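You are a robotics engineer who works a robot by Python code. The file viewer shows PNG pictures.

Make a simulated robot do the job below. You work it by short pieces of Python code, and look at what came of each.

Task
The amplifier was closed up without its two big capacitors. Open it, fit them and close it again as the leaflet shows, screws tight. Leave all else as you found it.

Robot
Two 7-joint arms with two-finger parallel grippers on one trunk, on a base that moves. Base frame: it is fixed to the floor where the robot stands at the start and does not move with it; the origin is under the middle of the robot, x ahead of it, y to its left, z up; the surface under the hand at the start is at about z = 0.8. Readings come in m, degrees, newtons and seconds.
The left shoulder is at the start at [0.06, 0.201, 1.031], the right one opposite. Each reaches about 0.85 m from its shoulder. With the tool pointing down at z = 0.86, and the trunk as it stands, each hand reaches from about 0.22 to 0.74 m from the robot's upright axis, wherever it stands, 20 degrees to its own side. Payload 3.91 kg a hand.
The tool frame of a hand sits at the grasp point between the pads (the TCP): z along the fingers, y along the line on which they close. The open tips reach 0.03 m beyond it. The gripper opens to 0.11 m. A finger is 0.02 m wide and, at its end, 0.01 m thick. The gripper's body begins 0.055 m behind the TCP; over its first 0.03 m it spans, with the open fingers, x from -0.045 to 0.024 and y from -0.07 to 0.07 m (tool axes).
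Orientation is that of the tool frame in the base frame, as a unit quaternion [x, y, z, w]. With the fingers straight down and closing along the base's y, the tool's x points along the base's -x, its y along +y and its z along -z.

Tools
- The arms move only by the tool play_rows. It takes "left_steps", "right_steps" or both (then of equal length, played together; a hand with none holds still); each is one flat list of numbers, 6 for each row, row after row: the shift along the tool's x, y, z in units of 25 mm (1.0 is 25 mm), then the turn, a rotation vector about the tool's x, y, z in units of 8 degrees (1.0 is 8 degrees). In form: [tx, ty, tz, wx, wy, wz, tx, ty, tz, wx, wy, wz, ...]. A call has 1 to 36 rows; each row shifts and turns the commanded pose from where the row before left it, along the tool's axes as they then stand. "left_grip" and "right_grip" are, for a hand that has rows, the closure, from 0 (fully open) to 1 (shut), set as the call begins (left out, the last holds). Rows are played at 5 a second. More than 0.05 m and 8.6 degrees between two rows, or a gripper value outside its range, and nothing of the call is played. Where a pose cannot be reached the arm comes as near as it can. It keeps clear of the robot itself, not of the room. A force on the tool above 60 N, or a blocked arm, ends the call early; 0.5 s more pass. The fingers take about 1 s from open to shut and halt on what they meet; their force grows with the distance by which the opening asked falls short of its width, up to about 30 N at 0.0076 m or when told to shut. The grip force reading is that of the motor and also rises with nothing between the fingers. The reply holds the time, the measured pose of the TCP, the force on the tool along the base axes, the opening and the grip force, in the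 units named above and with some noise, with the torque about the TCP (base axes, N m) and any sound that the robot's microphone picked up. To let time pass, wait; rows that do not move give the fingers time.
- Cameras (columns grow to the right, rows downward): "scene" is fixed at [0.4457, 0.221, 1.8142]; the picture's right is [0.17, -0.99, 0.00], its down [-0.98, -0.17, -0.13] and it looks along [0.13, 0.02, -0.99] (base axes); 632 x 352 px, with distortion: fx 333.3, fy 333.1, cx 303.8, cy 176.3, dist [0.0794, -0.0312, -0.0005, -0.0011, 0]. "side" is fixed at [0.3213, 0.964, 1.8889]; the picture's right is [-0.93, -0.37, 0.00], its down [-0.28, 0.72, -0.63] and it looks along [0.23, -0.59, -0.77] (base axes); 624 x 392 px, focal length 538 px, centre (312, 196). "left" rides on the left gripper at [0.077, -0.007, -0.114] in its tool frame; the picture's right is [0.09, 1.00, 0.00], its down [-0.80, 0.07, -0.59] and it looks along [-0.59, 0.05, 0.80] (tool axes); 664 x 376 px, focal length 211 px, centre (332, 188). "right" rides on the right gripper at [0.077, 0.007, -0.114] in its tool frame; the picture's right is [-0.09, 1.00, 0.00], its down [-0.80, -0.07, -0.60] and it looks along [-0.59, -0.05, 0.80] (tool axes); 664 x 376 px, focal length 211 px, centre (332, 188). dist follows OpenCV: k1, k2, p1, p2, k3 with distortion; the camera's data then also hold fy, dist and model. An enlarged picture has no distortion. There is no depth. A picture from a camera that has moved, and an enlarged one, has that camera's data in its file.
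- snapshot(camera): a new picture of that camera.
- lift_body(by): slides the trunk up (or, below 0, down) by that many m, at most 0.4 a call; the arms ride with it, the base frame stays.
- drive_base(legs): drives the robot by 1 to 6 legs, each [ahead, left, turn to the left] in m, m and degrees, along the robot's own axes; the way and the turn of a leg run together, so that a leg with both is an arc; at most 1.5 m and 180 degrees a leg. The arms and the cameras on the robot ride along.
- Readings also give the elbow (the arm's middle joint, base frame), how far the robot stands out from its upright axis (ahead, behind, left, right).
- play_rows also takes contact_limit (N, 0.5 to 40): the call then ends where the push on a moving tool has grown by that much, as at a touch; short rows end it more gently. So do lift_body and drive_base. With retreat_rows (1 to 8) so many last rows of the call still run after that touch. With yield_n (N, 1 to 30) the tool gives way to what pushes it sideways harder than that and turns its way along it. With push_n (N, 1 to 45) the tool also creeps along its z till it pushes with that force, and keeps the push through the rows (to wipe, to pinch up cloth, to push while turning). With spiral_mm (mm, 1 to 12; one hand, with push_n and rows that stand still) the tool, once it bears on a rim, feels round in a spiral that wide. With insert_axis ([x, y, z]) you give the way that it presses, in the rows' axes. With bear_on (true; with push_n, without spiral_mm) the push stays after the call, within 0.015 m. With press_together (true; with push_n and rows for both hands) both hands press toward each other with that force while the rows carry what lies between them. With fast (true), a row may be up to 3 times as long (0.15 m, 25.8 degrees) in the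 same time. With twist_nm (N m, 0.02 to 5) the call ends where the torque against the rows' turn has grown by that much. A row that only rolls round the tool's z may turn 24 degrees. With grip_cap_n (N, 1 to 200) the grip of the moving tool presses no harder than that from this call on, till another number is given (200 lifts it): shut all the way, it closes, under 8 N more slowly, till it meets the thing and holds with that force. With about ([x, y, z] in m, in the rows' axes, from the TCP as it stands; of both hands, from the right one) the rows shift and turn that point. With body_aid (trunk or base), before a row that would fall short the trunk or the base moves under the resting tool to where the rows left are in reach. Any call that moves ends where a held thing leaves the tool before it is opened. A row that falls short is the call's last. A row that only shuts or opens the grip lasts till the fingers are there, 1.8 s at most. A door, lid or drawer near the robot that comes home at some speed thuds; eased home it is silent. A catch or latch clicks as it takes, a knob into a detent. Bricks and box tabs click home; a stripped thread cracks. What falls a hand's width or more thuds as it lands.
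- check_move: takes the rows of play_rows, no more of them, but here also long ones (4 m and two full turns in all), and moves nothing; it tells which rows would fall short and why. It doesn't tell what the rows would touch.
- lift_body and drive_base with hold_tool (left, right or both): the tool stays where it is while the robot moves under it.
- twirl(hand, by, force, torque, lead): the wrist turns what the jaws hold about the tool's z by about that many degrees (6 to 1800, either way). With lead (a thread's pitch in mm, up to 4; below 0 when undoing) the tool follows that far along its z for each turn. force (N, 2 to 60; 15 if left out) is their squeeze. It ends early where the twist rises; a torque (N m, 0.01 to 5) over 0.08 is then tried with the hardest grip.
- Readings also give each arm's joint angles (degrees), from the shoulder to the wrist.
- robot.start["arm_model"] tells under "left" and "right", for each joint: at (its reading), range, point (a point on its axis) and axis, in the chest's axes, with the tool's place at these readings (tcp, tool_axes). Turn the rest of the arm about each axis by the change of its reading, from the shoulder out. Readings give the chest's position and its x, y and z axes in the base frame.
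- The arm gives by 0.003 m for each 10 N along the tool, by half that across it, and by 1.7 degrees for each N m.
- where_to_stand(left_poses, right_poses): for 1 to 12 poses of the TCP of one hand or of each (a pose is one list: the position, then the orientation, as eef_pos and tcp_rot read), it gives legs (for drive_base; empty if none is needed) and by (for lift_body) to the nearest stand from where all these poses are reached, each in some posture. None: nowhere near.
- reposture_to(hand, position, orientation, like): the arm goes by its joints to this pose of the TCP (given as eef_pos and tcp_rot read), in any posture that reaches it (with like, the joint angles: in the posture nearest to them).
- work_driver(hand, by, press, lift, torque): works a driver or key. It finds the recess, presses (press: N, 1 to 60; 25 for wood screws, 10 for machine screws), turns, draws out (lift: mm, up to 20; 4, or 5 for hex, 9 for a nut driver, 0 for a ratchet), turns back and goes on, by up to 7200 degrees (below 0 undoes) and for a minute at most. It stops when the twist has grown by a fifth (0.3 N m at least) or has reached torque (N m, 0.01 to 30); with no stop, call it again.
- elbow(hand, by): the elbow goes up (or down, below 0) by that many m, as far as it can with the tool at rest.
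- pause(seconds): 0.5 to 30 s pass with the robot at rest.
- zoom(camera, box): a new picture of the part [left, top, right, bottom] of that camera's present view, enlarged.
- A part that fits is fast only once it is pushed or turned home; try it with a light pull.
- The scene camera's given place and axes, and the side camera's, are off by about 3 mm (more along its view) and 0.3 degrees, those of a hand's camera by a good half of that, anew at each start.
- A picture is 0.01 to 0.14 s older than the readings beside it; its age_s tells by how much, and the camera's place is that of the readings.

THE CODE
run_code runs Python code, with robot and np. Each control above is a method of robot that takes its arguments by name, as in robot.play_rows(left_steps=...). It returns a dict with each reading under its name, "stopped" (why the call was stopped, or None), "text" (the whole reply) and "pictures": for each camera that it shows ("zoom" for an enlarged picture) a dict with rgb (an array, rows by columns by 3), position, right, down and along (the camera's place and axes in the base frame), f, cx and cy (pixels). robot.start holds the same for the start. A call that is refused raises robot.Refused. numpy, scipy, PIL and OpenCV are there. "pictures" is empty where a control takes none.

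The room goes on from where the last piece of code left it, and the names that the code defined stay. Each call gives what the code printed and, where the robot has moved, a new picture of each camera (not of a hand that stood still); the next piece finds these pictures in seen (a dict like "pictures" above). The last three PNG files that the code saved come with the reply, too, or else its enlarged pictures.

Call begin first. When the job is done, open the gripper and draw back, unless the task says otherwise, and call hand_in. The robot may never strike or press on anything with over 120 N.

Request:
begin()

```text
The code runs in /workdir/runs/start0.
time: 0.0
left_eef_pos: [0.3161, 0.3504, 1.1028]
left_tcp_rot: [0.0, 1.0, 0.001, -0.002]
left_force: [-0.2, -0.1, -0.5]
left_ft_torque: [0.0, 0.0, -0.02]
left_finger_gap: 0.1099
left_gripper_force: 0.0
left_joint angles: [3.4, -9.0, -5.3, 103.0, -20.8, 83.3, -6.7]
left_elbow: [0.0066, 0.312, 1.3466]
right_eef_pos: [0.4456, -0.0176, 1.0982]
right_tcp_rot: [-0.001, 1.0, 0.0, 0.0]
right_force: [0.1, 0.9, 1.0]
right_ft_torque: [-0.02, -0.01, -0.01]
right_finger_gap: 0.1102
right_gripper_force: 0.1
right_joint angles: [-44.7, 31.1, -15.4, 78.1, -9.4, 82.3, 32.8]
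right_elbow: [0.183, -0.1873, 1.3445]
trunk travel left (down, up): [-0.475, 0.115]
robot x, y, heading: [-0.0002, -0.0027, 0.1]
stands out: [0.497, 0.287, 0.42, 0.298]
chest position: [0.0018, 0.0, 1.0308]
chest axes: [[1.0, 0.0, -0.0013], [0.0, 1.0, -0.0008], [0.0013, 0.0008, 1.0]]
at 0 s; pictures: scene, right, left, side
```

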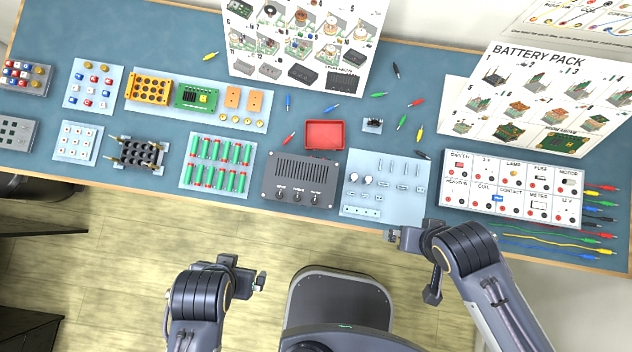

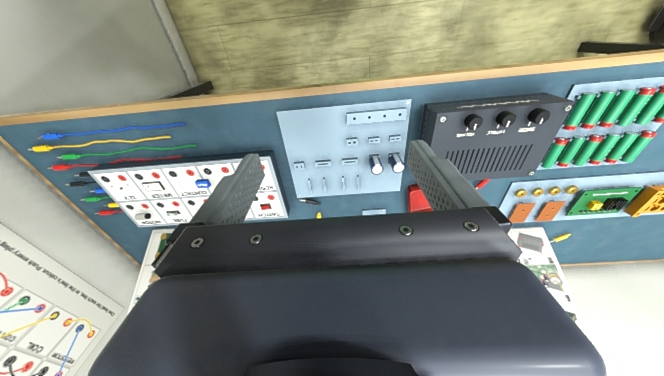

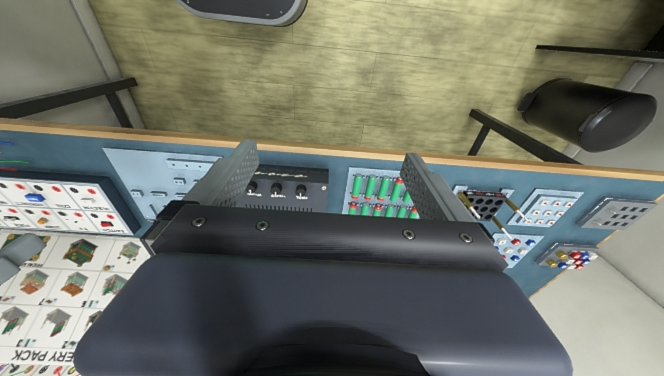

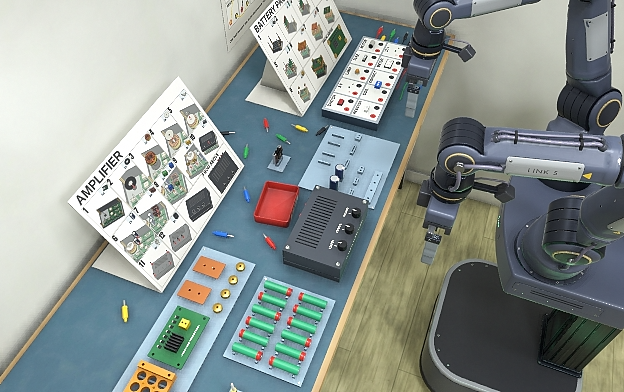

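```python
import os, json
from PIL import Image
print(os.getcwd())
print(robot.start.keys())
def sv(r,name,key='zoom'):
    Image.fromarray(r['pictures'][key]['rgb']).save(name)
r=robot.zoom(camera='side',box=[60,70,260,300]); sv(r,'a.png'); print(r['text']); print({k:(v if k!='rgb' else v.shape) for k,v in r['pictures']['zoom'].items()})
r=robot.zoom(camera='scene',box=[250,110,440,230]); sv(r,'b.png')
r=robot.zoom(camera='scene',box=[215,0,395,100]); sv(r,'c.png')
print(robot.start['arm_model'])
```

```text
/workdir/runs/start0
dict_keys(['stopped', 'text', 'time', 'left_eef_pos', 'left_tcp_rot', 'left_force', 'left_ft_torque', 'left_finger_gap', 'left_gripper_force', 'left_joint angles', 'left_elbow', 'right_eef_pos', 'right_tcp_rot', 'right_force', 'right_ft_torque', 'right_finger_gap', 'right_gripper_force', 'right_joint angles', 'right_elbow', 'trunk travel left (down, up)', 'robot x, y, heading', 'stands out', 'chest position', 'chest axes', 'pictures', 'arm_model'])
1.70 times; it has an f, cx and cy of its own
{'position': array([0.3213, 0.964 , 1.8889]), 'right': array([-0.9299, -0.3677,  0.    ]), 'down': array([-0.2847,  0.7201, -0.6327]), 'along': array([ 0.2327, -0.5884, -0.7744]), 'f': 917.8, 'cx': 531.8, 'cy': 214.7, 'age_s': 0.027, 'rgb': (392, 624, 3)}
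{'left': {'at': [3.38, -8.97, -5.32, 102.95, -20.79, 83.27, -6.69], 'range': [[-129.0, 129.0], [-84.0, 118.0], [-147.0, 147.0], [2.0, 152.0], [-164.0, 164.0], [-115.0, 115.0], [-172.0, 172.0]], 'point': [[0.0589, 0.1455, -0.1508], [0.0587, 0.2006, 0.0005], [0.0428, 0.234, 0.0949], [0.0057, 0.3119, 0.3152], [0.1042, 0.3235, 0.3036], [0.3135, 0.3481, 0.2791], [0.3136, 0.3481, 0.2091]], 'axis': [[-0.0012, 0.3422, 0.9397], [-0.0586, 0.938, -0.3417], [0.1568, -0.3293, -0.9311], [-0.1497, 0.9239, -0.352], [-0.9865, -0.1158, 0.1155], [-0.1165, 0.9932, 0.0006], [-0.0015, -0.0007, 1.0]], 'slides': [False, False, False, False, False, False, False], 'tcp': [0.3138, 0.3482, 0.0741], 'tool_axes': [[-1.0, 0.0, -0.0015], [0.0, 1.0, 0.0007], [0.0015, 0.0007, -1.0]]}, 'right': {'at': [-44.71, 31.05, -15.41, 78.08, -9.36, 82.3, 32.82], 'range': [[-129.0, 129.0], [-84.0, 118.0], [-147.0, 147.0], [2.0, 152.0], [-164.0, 164.0], [-115.0, 115.0], [-172.0, 172.0]], 'point': [[0.0589, -0.1469, -0.151], [0.0587, -0.2022, 0.0001], [0.0958, -0.1975, 0.0944], [0.1822, -0.1865, 0.3144], [0.2654, -0.1329, 0.3012], [0.4422, -0.0189, 0.2731], [0.4423, -0.0189, 0.2031]], 'axis': [[0.0012, 0.3436, -0.9391], [-0.7038, 0.6674, 0.2433], [0.3655, 0.0464, 0.9297], [-0.5166, 0.8409, 0.1611], [0.8331, 0.5371, -0.1322], [-0.5419, 0.8405, -0.0001], [0.0015, 0.0009, -1.0]], 'slides': [False, False, False, False, False, False, False], 'tcp': [0.4425, -0.0188, 0.0681], 'tool_axes': [[-1.0, 0.0001, -0.0015], [0.0001, 1.0, 0.0009], [0.0015, 0.0009, -1.0]]}}
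at 0 s; pictures: a.png, b.png, c.png
```

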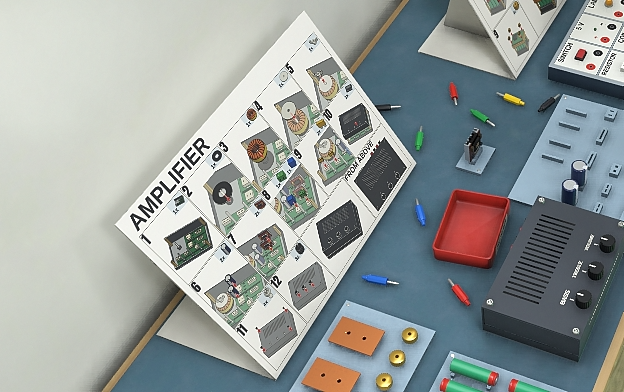

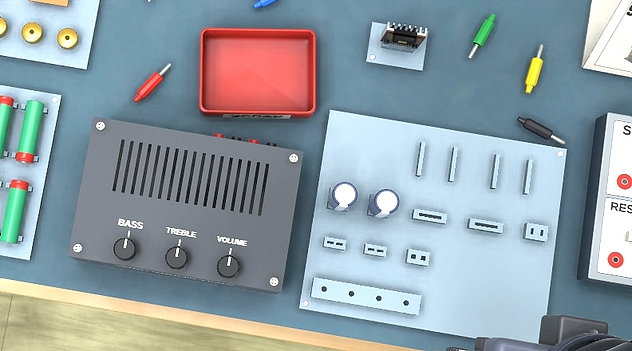

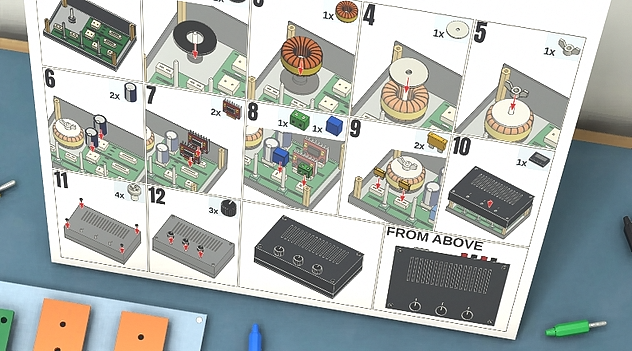

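```python
r=robot.zoom(camera='scene',box=[225,15,305,60]); sv(r,'a.png')
r=robot.zoom(camera='scene',box=[225,45,305,90]); sv(r,'b.png')
r=robot.zoom(camera='scene',box=[295,35,385,100]); sv(r,'c.png')
```

```text
at 0 s; pictures: a.png, b.png, c.png
```

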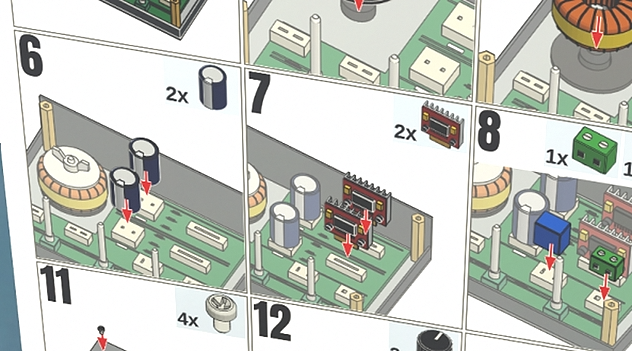

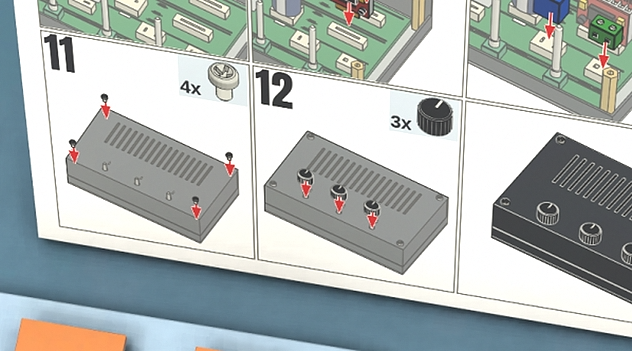

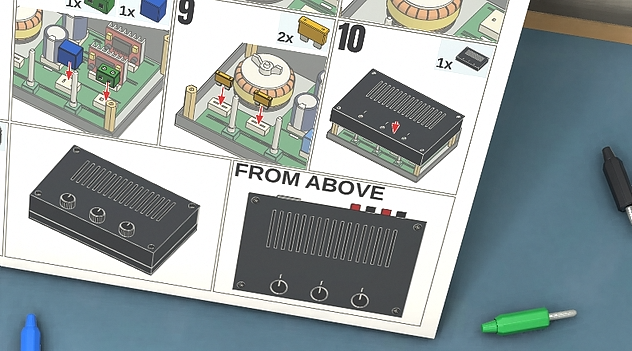

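```python
r=robot.zoom(camera='side',box=[250,125,330,180]); sv(r,'a.png')
r=robot.zoom(camera='side',box=[290,125,410,215]); sv(r,'b.png')
r=robot.zoom(camera='side',box=[250,180,390,290]); sv(r,'c.png')
```

```text
at 0 s; pictures: a.png, b.png, c.png
```

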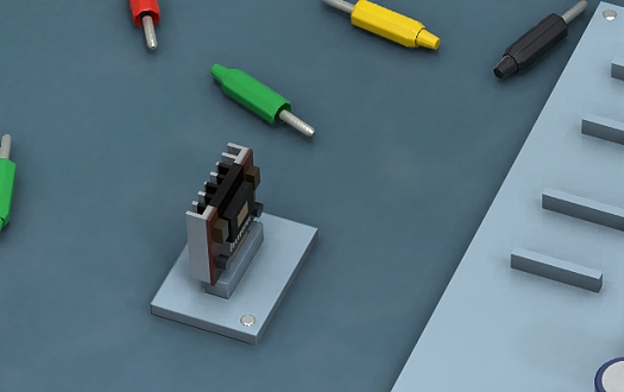

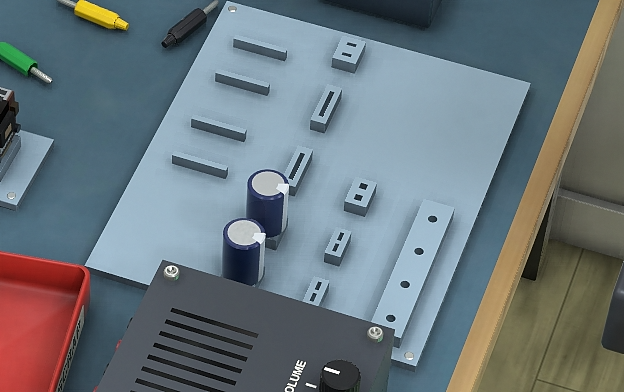

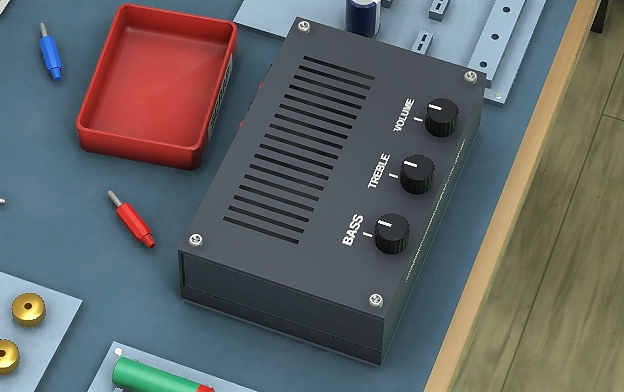

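```python
r=robot.zoom(camera='scene',box=[0,30,230,210]); sv(r,'a.png')
r=robot.zoom(camera='scene',box=[400,100,632,290]); sv(r,'b.png')
r=robot.zoom(camera='side',box=[300,0,500,150]); sv(r,'c.png')
```

```text
at 0 s; pictures: a.png, b.png, c.png
```

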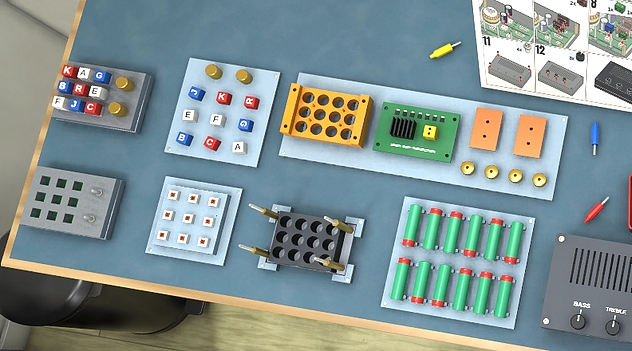

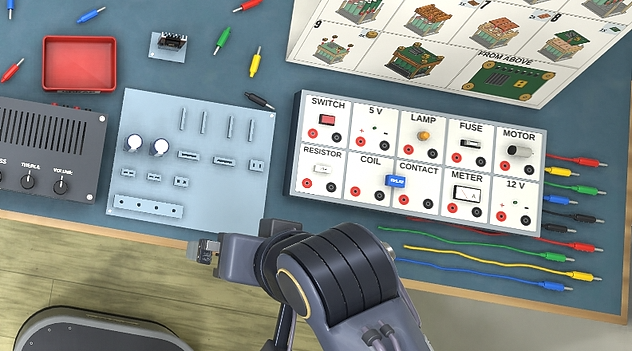

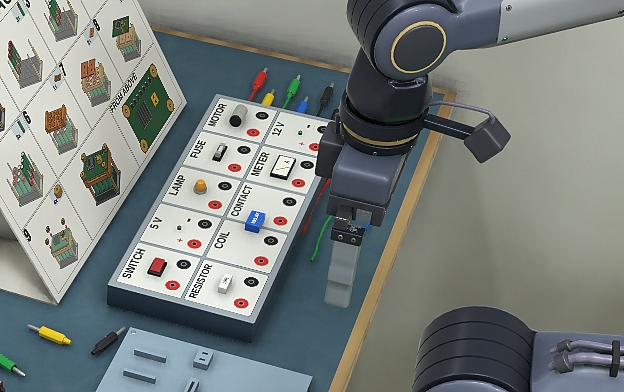

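```python
from scipy.spatial.transform import Rotation as R
import cv2
def ray(p,u,v):
    d=np.array(p['along'])+np.array(p['right'])*(u-p['cx'])/p['f']+np.array(p['down'])*(v-p['cy'])/p.get('fy',p['f'])
    return np.array(p['position'],float),d/np.linalg.norm(d)
def onz(p,u,v,z):
    o,d=ray(p,u,v); return o+d*(z-o[2])/d[2]
def tri(*obs):
    A=np.zeros((3,3));b=np.zeros(3);rs=[]
    for p,u,v in obs:
        o,d=ray(p,u,v);M=np.eye(3)-np.outer(d,d);A+=M;b+=M@o;rs.append((o,M))
    x=np.linalg.solve(A,b)
    return x,[round(float(np.linalg.norm(M@(x-o)))*1000,1) for o,M in rs]
def proj(p,X):
    d=np.array(X)-np.array(p['position']);z=d@np.array(p['along'])
    return np.array([p['cx']+p['f']*(d@np.array(p['right']))/z,p['cy']+p.get('fy',p['f'])*(d@np.array(p['down']))/z])
P={}
def Z(cam,box,name):
    r=robot.zoom(camera=cam,box=[int(round(b)) for b in box]); p=r['pictures']['zoom']; P[name]=p
    Image.fromarray(p['rgb']).save(name+'.png'); return p
np.set_printoptions(precision=4,suppress=True)
Z('scene',[250,142,356,214],'s1');Z('side',[272,178,382,288],'d1');Z('scene',[330,142,436,230],'s2')
for k in ['s1','d1','s2']: print({a:b for a,b in P[k].items() if a!='rgb'})
```

```text
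{'position': array([0.4457, 0.221 , 1.8142]), 'right': array([ 0.1713, -0.9852,  0.    ]), 'down': array([-0.9767, -0.1698, -0.1311]), 'along': array([ 0.1292,  0.0225, -0.9914]), 'f': 1625.2, 'cx': 319.6, 'cy': 167.1, 'age_s': 0.046}
{'position': array([0.3213, 0.964 , 1.8889]), 'right': array([-0.9299, -0.3677,  0.    ]), 'down': array([-0.2847,  0.7201, -0.6327]), 'along': array([ 0.2327, -0.5884, -0.7744]), 'f': 1919.0, 'cx': 258.5, 'cy': 64.1, 'age_s': 0.027}
{'position': array([0.4457, 0.221 , 1.8142]), 'right': array([ 0.1713, -0.9852,  0.    ]), 'down': array([-0.9767, -0.1698, -0.1311]), 'along': array([ 0.1292,  0.0225, -0.9914]), 'f': 1331.1, 'cx': 2.5, 'cy': 136.8, 'age_s': 0.046}
at 0 s; pictures: s1.png, d1.png, s2.png
```

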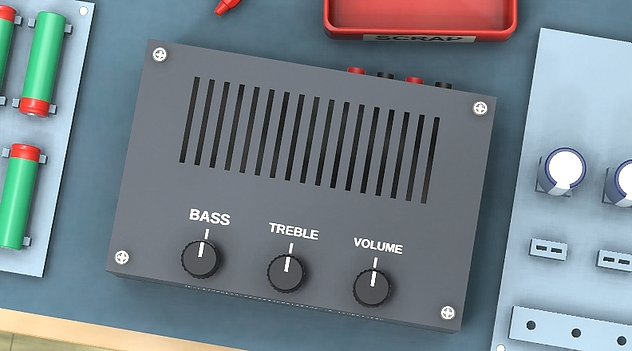

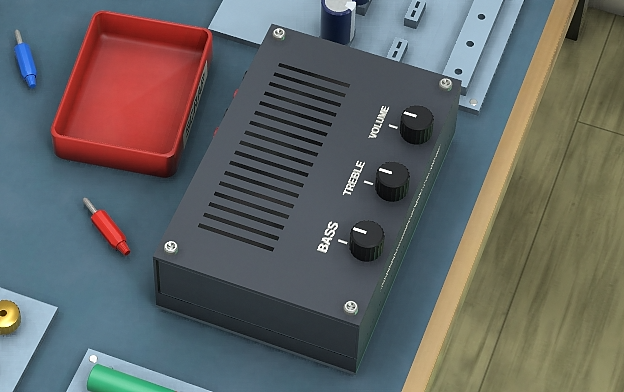

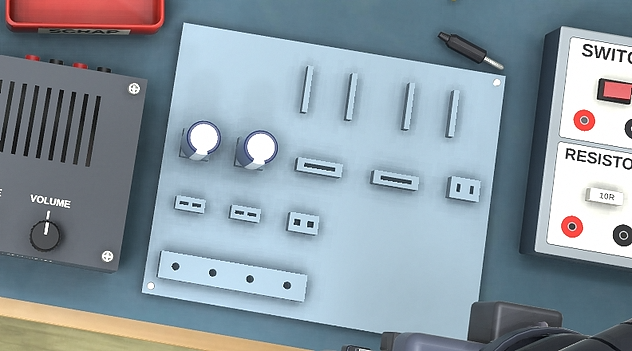

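```python
s,d=P['s1'],P['d1']
pts={'scrFL':((160,54),(170,246)),'scrFR':((480,107),(279,33)),'scrNL':((122,257),(350,306)),'scrNR':((447,312),(445,83)),
'kB':((201,258),(367,234)),'kT':((287,273),(392,175)),'kV':((373,287),(417,118)),
'cFL':((148,39),(153,256)),'cFR':((494,95),(273,23)),'cNL':((106,270),(359,326)),'cNR':((460,330),(461,80))}
for k,(a,b) in pts.items(): print(k,tri((s,*a),(d,*b)))
print('bottom NL', onz(d,356,372,0.8), onz(d,156,304,0.8))
Z('scene',[335,160,385,225],'s3');Z('side',[320,155,390,215],'d3')
Z('side',[275,235,355,290],'d4')
```

```text
scrFL (array([0.6226, 0.3479, 0.8674]), [3.0, 3.0])
scrFR (array([0.6232, 0.1555, 0.8661]), [2.4, 2.4])
scrNL (array([0.5004, 0.3476, 0.8675]), [3.2, 3.2])
scrNR (array([0.5011, 0.1555, 0.8665]), [3.0, 3.0])
kB (array([0.5066, 0.3009, 0.8799]), [2.9, 2.9])
kT (array([0.5069, 0.2507, 0.8788]), [3.2, 3.2])
kV (array([0.5071, 0.2005, 0.8789]), [2.8, 2.8])
cFL (array([0.6307, 0.357 , 0.8642]), [2.9, 2.9])
cFR (array([0.6311, 0.1484, 0.8659]), [1.7, 1.7])
cNL (array([0.4914, 0.356 , 0.8622]), [3.0, 3.0])
cNR (array([0.4923, 0.1461, 0.863 ]), [3.0, 3.0])
bottom NL [0.4951 0.3529 0.8   ] [0.6361 0.3532 0.8   ]
at 0 s; pictures: s3.png, d3.png, d4.png
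```

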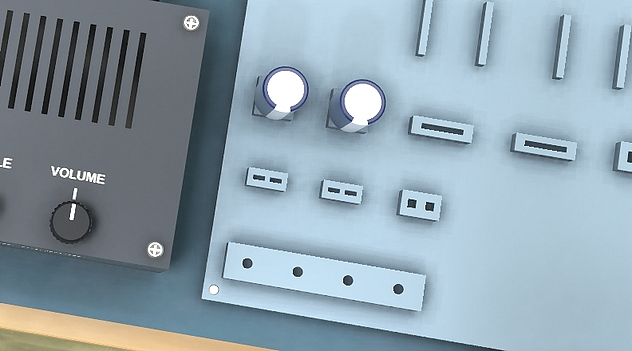

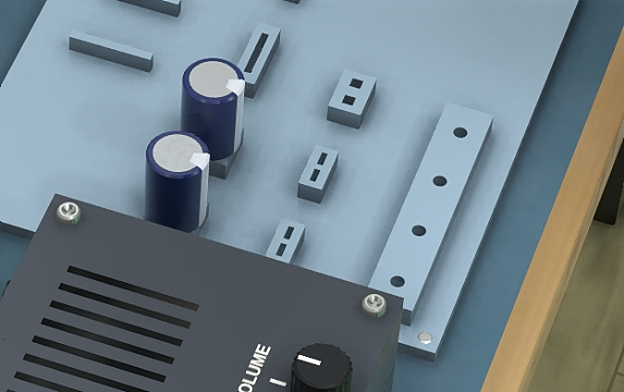

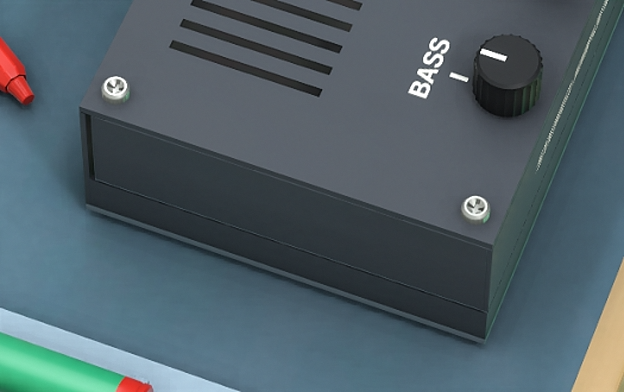

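```python
def rect(p,x0,x1,y0,y1,z,scale,grid=0.05,name=None):
    # image: up = +x, left = +y
    W=int((y1-y0)*scale);H=int((x1-x0)*scale)
    ys=y1-(np.arange(W)+0.5)/scale; xs=x1-(np.arange(H)+0.5)/scale
    X=np.stack(list(np.meshgrid(xs,ys,indexing='ij'))+[np.full((H,W),z)],-1)
    d=X-np.array(p['position']);zz=d@np.array(p['along'])
    a=(d@np.array(p['right']))/zz;b=(d@np.array(p['down']))/zz
    if p.get('dist') is not None and len(p['dist']):
        k1,k2,p1,p2,k3=p['dist'];r2=a*a+b*b;k=1+k1*r2+k2*r2*r2+k3*r2**3
        a,b=a*k+2*p1*a*b+p2*(r2+2*a*a),b*k+p1*(r2+2*b*b)+2*p2*a*b
    u=p['cx']+p['f']*a;v=p['cy']+p.get('fy',p['f'])*b
    im=cv2.remap(p['rgb'],u.astype(np.float32),v.astype(np.float32),cv2.INTER_CUBIC)
    if grid:
        ov=im.copy()
        for x in np.arange(np.ceil(x0/grid)*grid,x1,grid):
            r=int((x1-x)*scale);cv2.line(ov,(0,r),(W,r),(255,255,0),1)
        for y in np.arange(np.ceil(y0/grid)*grid,y1,grid):
            c=int((y1-y)*scale);cv2.line(ov,(c,0),(c,H),(255,255,0),1)
        im=cv2.addWeighted(im,0.65,ov,0.35,0)
        for x in np.arange(np.ceil(x0/grid)*grid,x1,grid):
            r=int((x1-x)*scale);cv2.putText(im,'%.3f'%x,(2,r-2),0,0.35,(255,255,0),1)
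        for y in np.arange(np.ceil(y0/grid)*grid,y1,grid):
            c=int((y1-y)*scale);cv2.putText(im,'%.3f'%y,(c+2,10),0,0.35,(255,255,0),1)
    if name: Image.fromarray(im).save(name+'.png')
    return im
p=Z('scene',[170,40,480,250],'s0')
P['start_scene']=robot.start['pictures']['scene'];P['start_side']=robot.start['pictures']['side']
rect(p,0.42,1.0,-0.25,0.62,0.8,1200,name='map');
os.remove('s0.png')
```

```text
at 0 s; pictures: map.png
```

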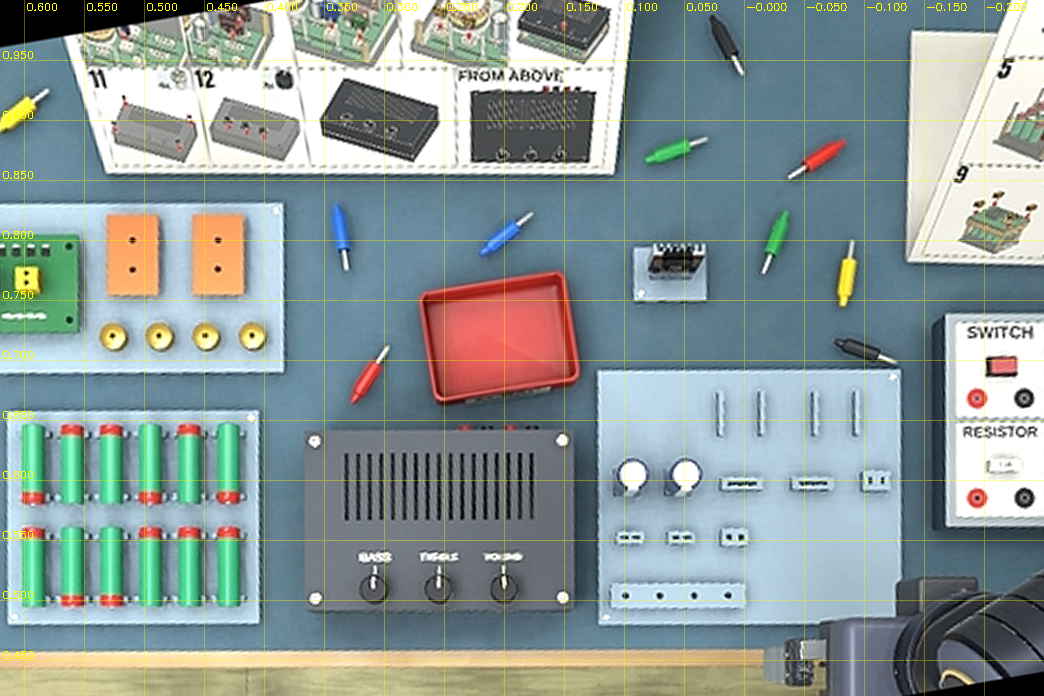

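```python
S={'r':robot.start}
def upd(r):
    S['r']=r; return r
def pose(h):
    r=S['r']; return np.array(r[h+'_eef_pos'],float),R.from_quat(r[h+'_tcp_rot'])
DOWN=R.from_quat([0,1,0,0])
def ori(yaw=0,tilt=None):
    q=R.from_euler('z',yaw,degrees=True)*DOWN
    return q if tilt is None else R.from_rotvec(np.radians(tilt))*q
def rows_between(p0,q0,p1,q1,n):
    rows=[];dq=(q0.inv()*q1).as_rotvec();q=q0
    for i in range(n):
        t=q.inv().apply((np.array(p1)-p0)/n)/0.025; w=np.degrees(dq/n)/8
        rows+=list(t)+list(w); q=q*R.from_rotvec(dq/n)
    return [float(x) for x in rows]
def nrows(p0,q0,p1,q1,step,astep):
    return max(1,int(np.ceil(np.linalg.norm(np.array(p1)-p0)/step)),int(np.ceil(np.degrees((q0.inv()*q1).magnitude())/astep)))
def yawof(q):
    e=(q*DOWN.inv()).as_euler('ZYX',degrees=True); return e
def show(h=None):
    r=S['r']
    for k in ([h] if h else ['left','right']):
        p,q=pose(k)
        print(k,p,'ypr',np.round(yawof(q),1),'F',r[k+'_force'],'T',r[k+'_ft_torque'],'gap',r[k+'_finger_gap'],'gf',r[k+'_gripper_force'],'| t',r['time'],r['stopped'] or '')
def go(h,p1,q1=None,step=0.03,astep=7,grip=None,hold=0,quiet=False,**kw):
    p0,q0=pose(h); q1=q0 if q1 is None else q1
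    n=nrows(p0,q0,p1,q1,step,astep); rows=rows_between(p0,q0,np.array(p1,float),q1,n)+[0.0]*6*hold
    for i in range(0,len(rows),216):
        a={h+'_steps':rows[i:i+216]}
        if grip is not None: a[h+'_grip']=grip
        r=upd(robot.play_rows(**a,**kw))
        if r['stopped']: break
    if not quiet: show(h)
    return r
r=upd(robot.drive_base(legs=[[0.03,0.13,0]])); print(r['text'])
for i in range(3):
    r=upd(robot.pause(seconds=0.5)); show(); print(r['robot x, y, heading'])
```

```text
time: 1.7
left_eef_pos: [0.3474, 0.4816, 1.1028]
left_tcp_rot: [0.001, 1.0, -0.002, -0.001]
left_force: [0.9, 0.5, 0.5]
left_ft_torque: [-0.03, -0.02, 0.02]
left_finger_gap: 0.1099
left_gripper_force: 0.0
left_joint angles: [3.4, -8.9, -5.4, 102.9, -20.7, 83.3, -6.8]
left_elbow: [0.0403, 0.445, 1.3473]
right_eef_pos: [0.4766, 0.114, 1.0972]
right_tcp_rot: [0.001, 1.0, -0.001, -0.001]
right_force: [-0.4, 0.2, -0.2]
right_ft_torque: [-0.03, -0.03, 0.04]
right_finger_gap: 0.1102
right_gripper_force: 0.1
right_joint angles: [-44.7, 31.1, -15.4, 78.0, -9.3, 82.4, 32.8]
right_elbow: [0.2153, -0.0519, 1.3438]
trunk travel left (down, up): [-0.475, 0.115]
robot x, y, heading: [0.0329, 0.134, 0.0]
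stands out: [0.497, 0.287, 0.421, 0.298]
chest position: [0.0334, 0.1331, 1.0311]
chest axes: [[1.0, -0.0028, -0.0013], [0.0028, 1.0, -0.0011], [0.0013, 0.0011, 1.0]]
left [0.348  0.482  1.1035] ypr [-0.1  0.1 -0.2] F [-0.6, 0.0, -0.5] T [0.0, -0.01, 0.01] gap 0.1099 gf 0.0 | t 2.2 
right [0.4762 0.1127 1.0968] ypr [-0.1  0.1 -0.1] F [0.2, 0.1, 0.0] T [-0.02, 0.02, 0.02] gap 0.1102 gf 0.0 | t 2.2 
[0.0329, 0.1339, 0.0]
left [0.348  0.4819 1.1035] ypr [-0.1  0.1 -0.2] F [-0.5, 1.4, 0.0] T [-0.02, 0.02, 0.01] gap 0.1099 gf 0.0 | t 2.7 
right [0.4762 0.1126 1.0968] ypr [-0.1  0.1 -0.1] F [-0.5, 0.6, -0.6] T [0.02, 0.01, 0.0] gap 0.1102 gf 0.1 | t 2.7 
[0.0329, 0.1338, 0.0]
left [0.348  0.4819 1.1035] ypr [-0.1  0.1 -0.2] F [-0.2, -0.7, 0.4] T [-0.02, 0.0, 0.01] gap 0.1099 gf 0.1 | t 3.2 
right [0.4762 0.1126 1.0968] ypr [-0.1  0.1 -0.1] F [0.0, -0.8, 0.1] T [0.02, 0.04, 0.01] gap 0.1102 gf 0.0 | t 3.2 
[0.0329, 0.1338, 0.0]
at 3 s; pictures: scene, right, left, side
```

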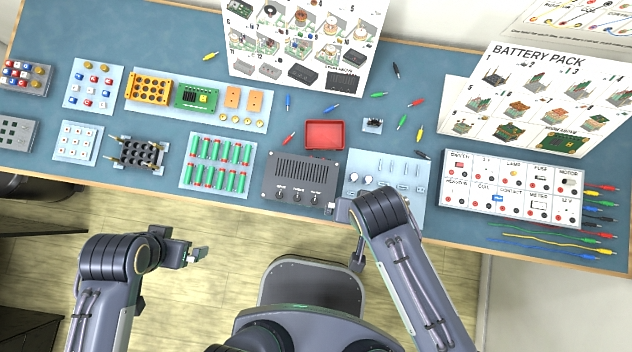

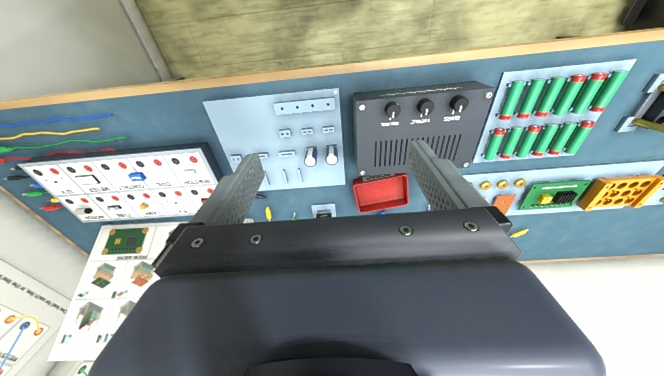

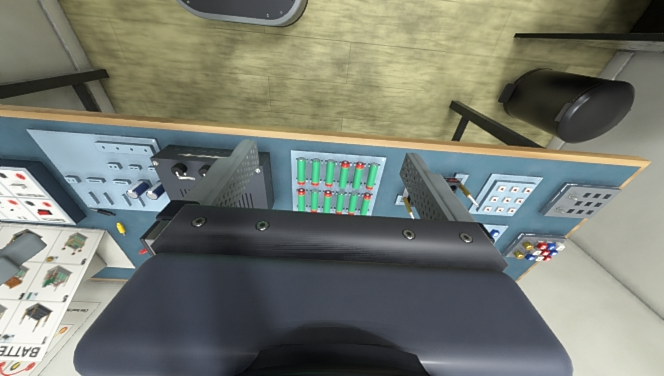

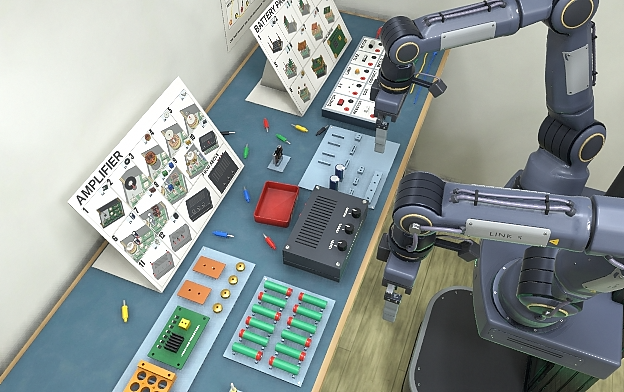

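```python
go('right',[0.53,0.16,0.94],ori(0),hold=2)
def ZP(cam,X,half,name,save=True):
    # zoom on a world point, half = half width in px of the plain picture
    p=robot.snapshot(camera=cam)['pictures'][cam]
    u,v=proj(p,X);H,W=p['rgb'].shape[:2];hh=half*H/W
    u=min(max(u,half),W-half);v=min(max(v,hh),H-hh)
    r=robot.zoom(camera=cam,box=[int(round(b)) for b in [u-half,v-hh,u+half,v+hh]]); p=r['pictures']['zoom']
    p['hand']=pose(cam) if cam in('left','right') else None
    P[name]=p
    if save: Image.fromarray(p['rgb']).save(name+'.png')
    return p
ZP('right',[0.501,0.1555,0.866],55,'a');ZP('right',[0.507,0.2,0.875],55,'b');ZP('right',[0.595,0.075,0.83],55,'c');
```

```text
right [0.5295 0.1605 0.9403] ypr [-0.1  0.1 -0.1] F [-0.5, -0.5, -0.1] T [0.0, 0.0, -0.02] gap 0.1102 gf 0.0 | t 5.6
at 6 s; pictures: scene, right, side, a.png, b.png, c.png
```

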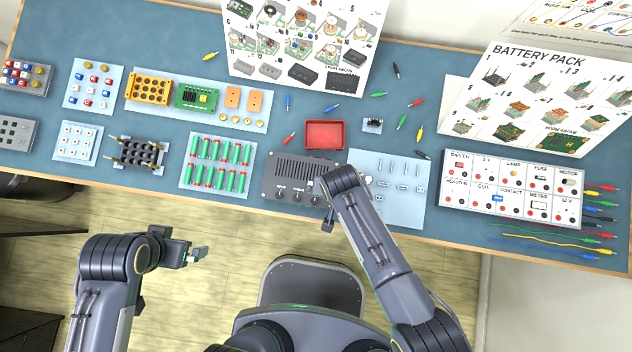

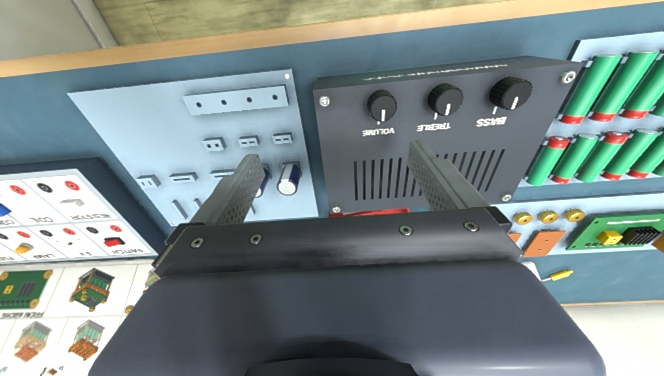

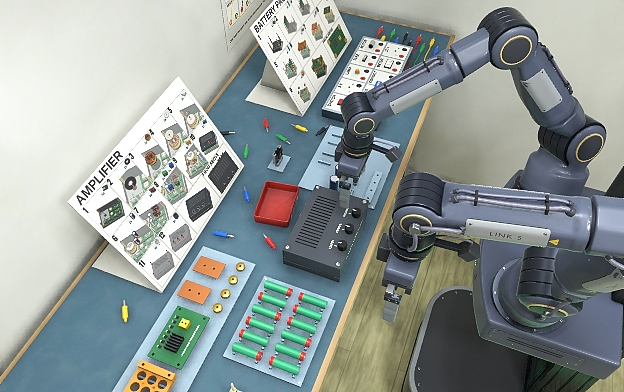

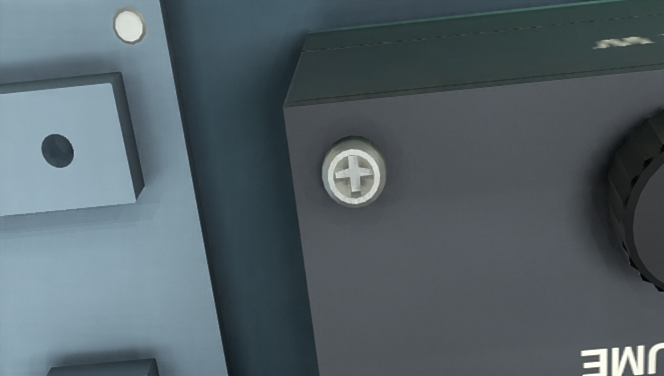

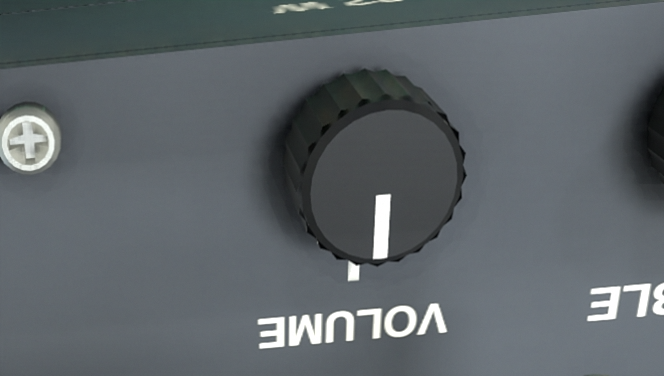

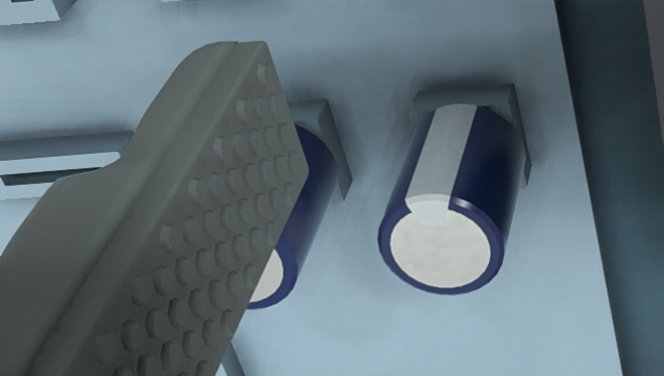

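```python
def patch(p,X,half=0.008,sc=16000):
    return rect(p,X[0]-half,X[0]+half,X[1]-half,X[1]+half,X[2],sc,grid=0)
def det_blob(p,X,bright=True,half=0.008,sc=16000,frac=0.72):
    im=patch(p,X,half,sc);g=cv2.GaussianBlur(im.astype(np.float32).mean(2),(0,0),1.2)
    if not bright: g=255-g
    lo=np.median(g);hi=np.percentile(g,99 if not bright else 97)
    m=(g>lo+(hi-lo)*(frac if bright else 0.45)).astype(np.uint8)
    cs,_=cv2.findContours(m,cv2.RETR_EXTERNAL,cv2.CHAIN_APPROX_NONE)
    if not cs: return None,im,0
    c=max(cs,key=lambda c:cv2.contourArea(cv2.convexHull(c)));hull=cv2.convexHull(c);M=cv2.moments(hull)
    if M['m00']<10: return None,im,0
    u,v=M['m10']/M['m00'],M['m01']/M['m00']
    W=np.array([X[0]+half-(v+0.5)/sc,X[1]+half-(u+0.5)/sc,X[2]])
    im=im.copy();cv2.drawContours(im,[hull],-1,(255,0,0),1)
    return W,im,2*np.sqrt(M['m00']/np.pi)/sc
def sheet(ims,cols,name):
    h=max(i.shape[0] for i in ims);w=max(i.shape[1] for i in ims);rows=(len(ims)+cols-1)//cols
    o=np.zeros((rows*h,cols*w,3),np.uint8)
    for k,i in enumerate(ims): o[(k//cols)*h:(k//cols)*h+i.shape[0],(k%cols)*w:(k%cols)*w+i.shape[1]]=i
    Image.fromarray(o).save(name+'.png')
T={'NR':[0.501,0.1555,0.866],'FR':[0.623,0.1555,0.866],'NL':[0.501,0.3475,0.866],'FL':[0.623,0.3475,0.866]}
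OBS=[];ims=[]
def look(h,names,T,bright=True):
    for k in names:
        p=ZP(h,T[k],55,'tmp',save=False)
        W,im,dia=det_blob(p,T[k],bright)
        ims.append(im)
        if W is not None: OBS.append((h,k,p,proj(p,W)))
        print(k,W,round(dia*1000,2))
for pos,yaw in [([0.52,0.1555,0.93],0),([0.47,0.1555,0.93],0),([0.50,0.15,0.93],60),([0.50,0.16,0.93],-60),([0.50,0.16,0.93],-120),([0.50,0.16,0.99],0)]:
    go('right',pos,ori(yaw),hold=2); look('right',['NR'],T)
sheet(ims,3,'a')
```

```text
right [0.5203 0.1554 0.9313] ypr [-0.1  0.1 -0.1] F [0.8, 0.5, -0.7] T [0.0, 0.02, -0.01] gap 0.1102 gf 0.0 | t 6.3 
NR [0.4991 0.158  0.866 ] 7.32
right [0.4704 0.1551 0.93  ] ypr [ 0.3 -0.3  0.3] F [0.7, -0.4, -0.1] T [-0.02, -0.01, -0.04] gap 0.1102 gf 0.1 | t 7.3 
NR [0.5015 0.1582 0.866 ] 7.38
right [0.4992 0.1507 0.9299] ypr [59.7  0.   0.2] F [0.4, -0.7, -0.8] T [0.03, -0.02, -0.01] gap 0.1102 gf 0.0 | t 9.5 
NR [0.498  0.1597 0.866 ] 7.42
right [0.4999 0.1597 0.9295] ypr [-59.6  -0.2  -0. ] F [0.2, -0.9, 0.4] T [-0.01, 0.0, 0.03] gap 0.1102 gf 0.0 | t 13.7 
NR [0.4999 0.1558 0.866 ] 7.38
right [0.5001 0.1596 0.9298] ypr [-120.3   -0.1   -0.1] F [-0.4, -1.1, -0.1] T [0.0, 0.03, 0.02] gap 0.1102 gf 0.0 | t 16.0 
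NR [0.4998 0.156  0.866 ] 8.32
right [0.4991 0.1589 0.9911] ypr [ 0.1 -0.1  0.1] F [-0.9, -0.1, 0.2] T [0.0, -0.03, 0.01] gap 0.1102 gf 0.0 | t 20.3 
NR [0.4983 0.1586 0.866 ] 7.46
at 20 s; pictures: scene, right, side, a.png
```

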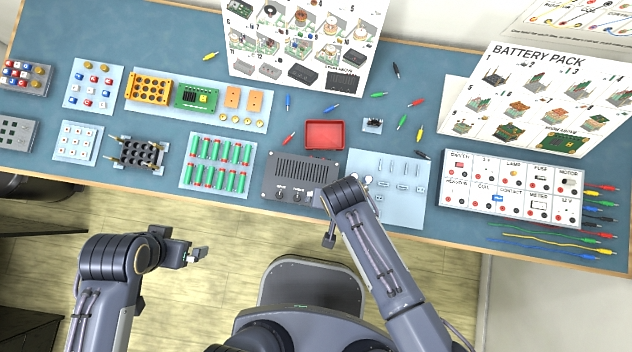

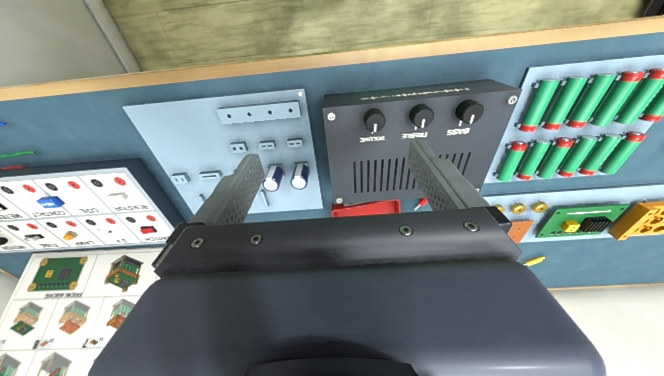

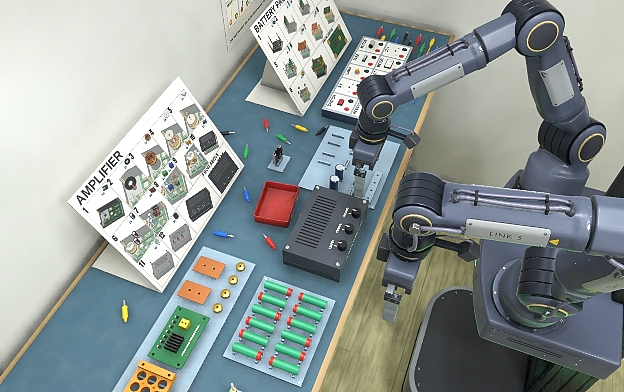

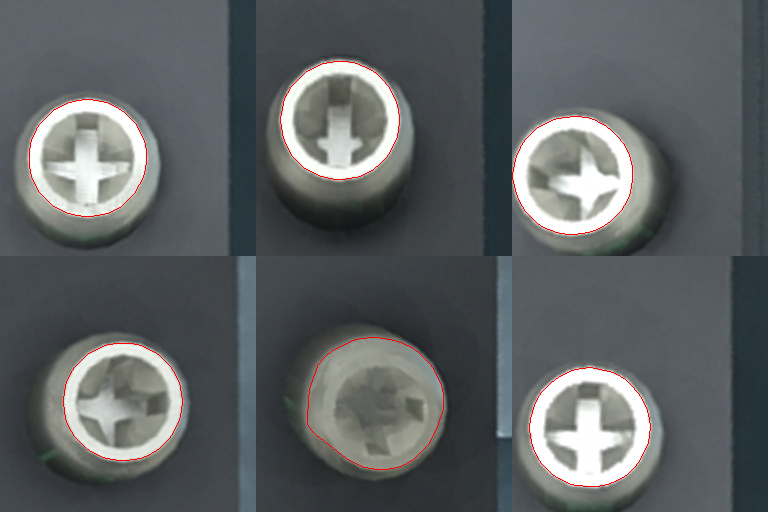

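```python
del OBS[4]
T['NR']=[0.4995,0.157,0.868];T['FR']=[0.6215,0.157,0.868];T['NL']=[0.4995,0.349,0.868];T['FL']=[0.6215,0.349,0.868]
for i,y in enumerate([0.102,0.074,0.046,0.018]): T['H%d'%i]=[0.501,y,0.815]
ims=[]
for pos,yaw in [([0.50,0.07,0.90],0),([0.53,0.05,0.92],-55),([0.53,0.07,0.92],55)]:
    go('right',pos,ori(yaw),hold=2); look('right',['H0','H1','H2','H3'],T,bright=False)
sheet(ims,4,'a');ims=[]
go('right',[0.6,0.157,0.94],ori(0),quiet=True)
for pos,yaw,ns in [([0.61,0.157,0.93],0,['FR']),([0.63,0.17,0.93],55,['FR']),([0.62,0.349,0.93],55,['FL']),([0.62,0.349,0.93],0,['FL']),([0.50,0.349,0.93],0,['NL']),([0.50,0.349,0.93],55,['NL'])]:
    go('right',pos,ori(yaw),hold=2); look('right',ns,T)
sheet(ims,3,'b')
```

```text
right [0.4983 0.0692 0.8986] ypr [ 0.1 -0.1  0.2] F [0.3, 0.0, -0.4] T [0.01, -0.01, 0.01] gap 0.1102 gf 0.1 | t 21.8 
H0 [0.5038 0.1036 0.815 ] 5.73
H1 [0.5038 0.0752 0.815 ] 5.71
H2 [0.5038 0.0468 0.815 ] 5.7
H3 [0.5038 0.0184 0.815 ] 5.68
right [0.5318 0.0506 0.9211] ypr [-55.2   0.    0. ] F [-0.2, -0.7, -0.1] T [0.0, 0.04, -0.02] gap 0.1102 gf 0.0 | t 24.0 
H0 [0.504  0.1023 0.815 ] 5.65
H1 [0.5041 0.0742 0.815 ] 5.65
H2 [0.5041 0.046  0.815 ] 5.68
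H3 [0.5042 0.0179 0.815 ] 5.65
right [0.5303 0.0705 0.9188] ypr [54.8  0.3 -0.1] F [-0.1, -0.3, 0.2] T [-0.03, -0.01, 0.02] gap 0.1102 gf 0.0 | t 27.7 
H0 [0.5007 0.1034 0.815 ] 5.62
H1 [0.5008 0.0751 0.815 ] 5.63
H2 [0.5009 0.0469 0.815 ] 5.64
H3 [0.5009 0.0187 0.815 ] 5.66
right [0.6111 0.1557 0.9294] ypr [ 0.  -0.2 -0.3] F [-0.3, 0.8, -0.1] T [-0.05, -0.01, 0.01] gap 0.1102 gf 0.1 | t 30.7 
FR [0.6199 0.1576 0.868 ] 7.27
right [0.6289 0.1696 0.9314] ypr [55.3 -0.2  0.1] F [-0.1, -1.5, 0.2] T [0.01, -0.03, -0.01] gap 0.1102 gf 0.1 | t 32.9 
FR [0.6194 0.1587 0.868 ] 7.83
right [0.623  0.2912 0.9305] ypr [55.2 -0.2 -0.1] F [-0.4, 0.3, -0.9] T [0.03, 0.03, 0.0] gap 0.1102 gf 0.0 | t 34.5 
FL [0.6196 0.3517 0.868 ] 7.33
right [0.6228 0.2963 0.9291] ypr [48.3 -0.7 -0.4] F [0.5, 0.2, 0.1] T [-0.04, 0.05, -0.01] gap 0.1102 gf 0.0 | t 35.4 
FL [0.6207 0.3507 0.868 ] 7.31
right [0.4994 0.3493 0.9305] ypr [-0.5  0.3  0.1] F [-0.8, 0.1, 0.4] T [0.02, 0.01, 0.01] gap 0.1102 gf 0.0 | t 37.4 
NL [0.4985 0.3501 0.868 ] 7.35
right [0.4985 0.349  0.9291] ypr [55.2  0.  -0.3] F [0.2, 1.0, -0.3] T [-0.02, 0.07, 0.02] gap 0.1102 gf 0.0 | t 39.4 
NL [0.4974 0.3519 0.868 ] 7.3
at 39 s; pictures: scene, right, side, a.png, b.png
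```

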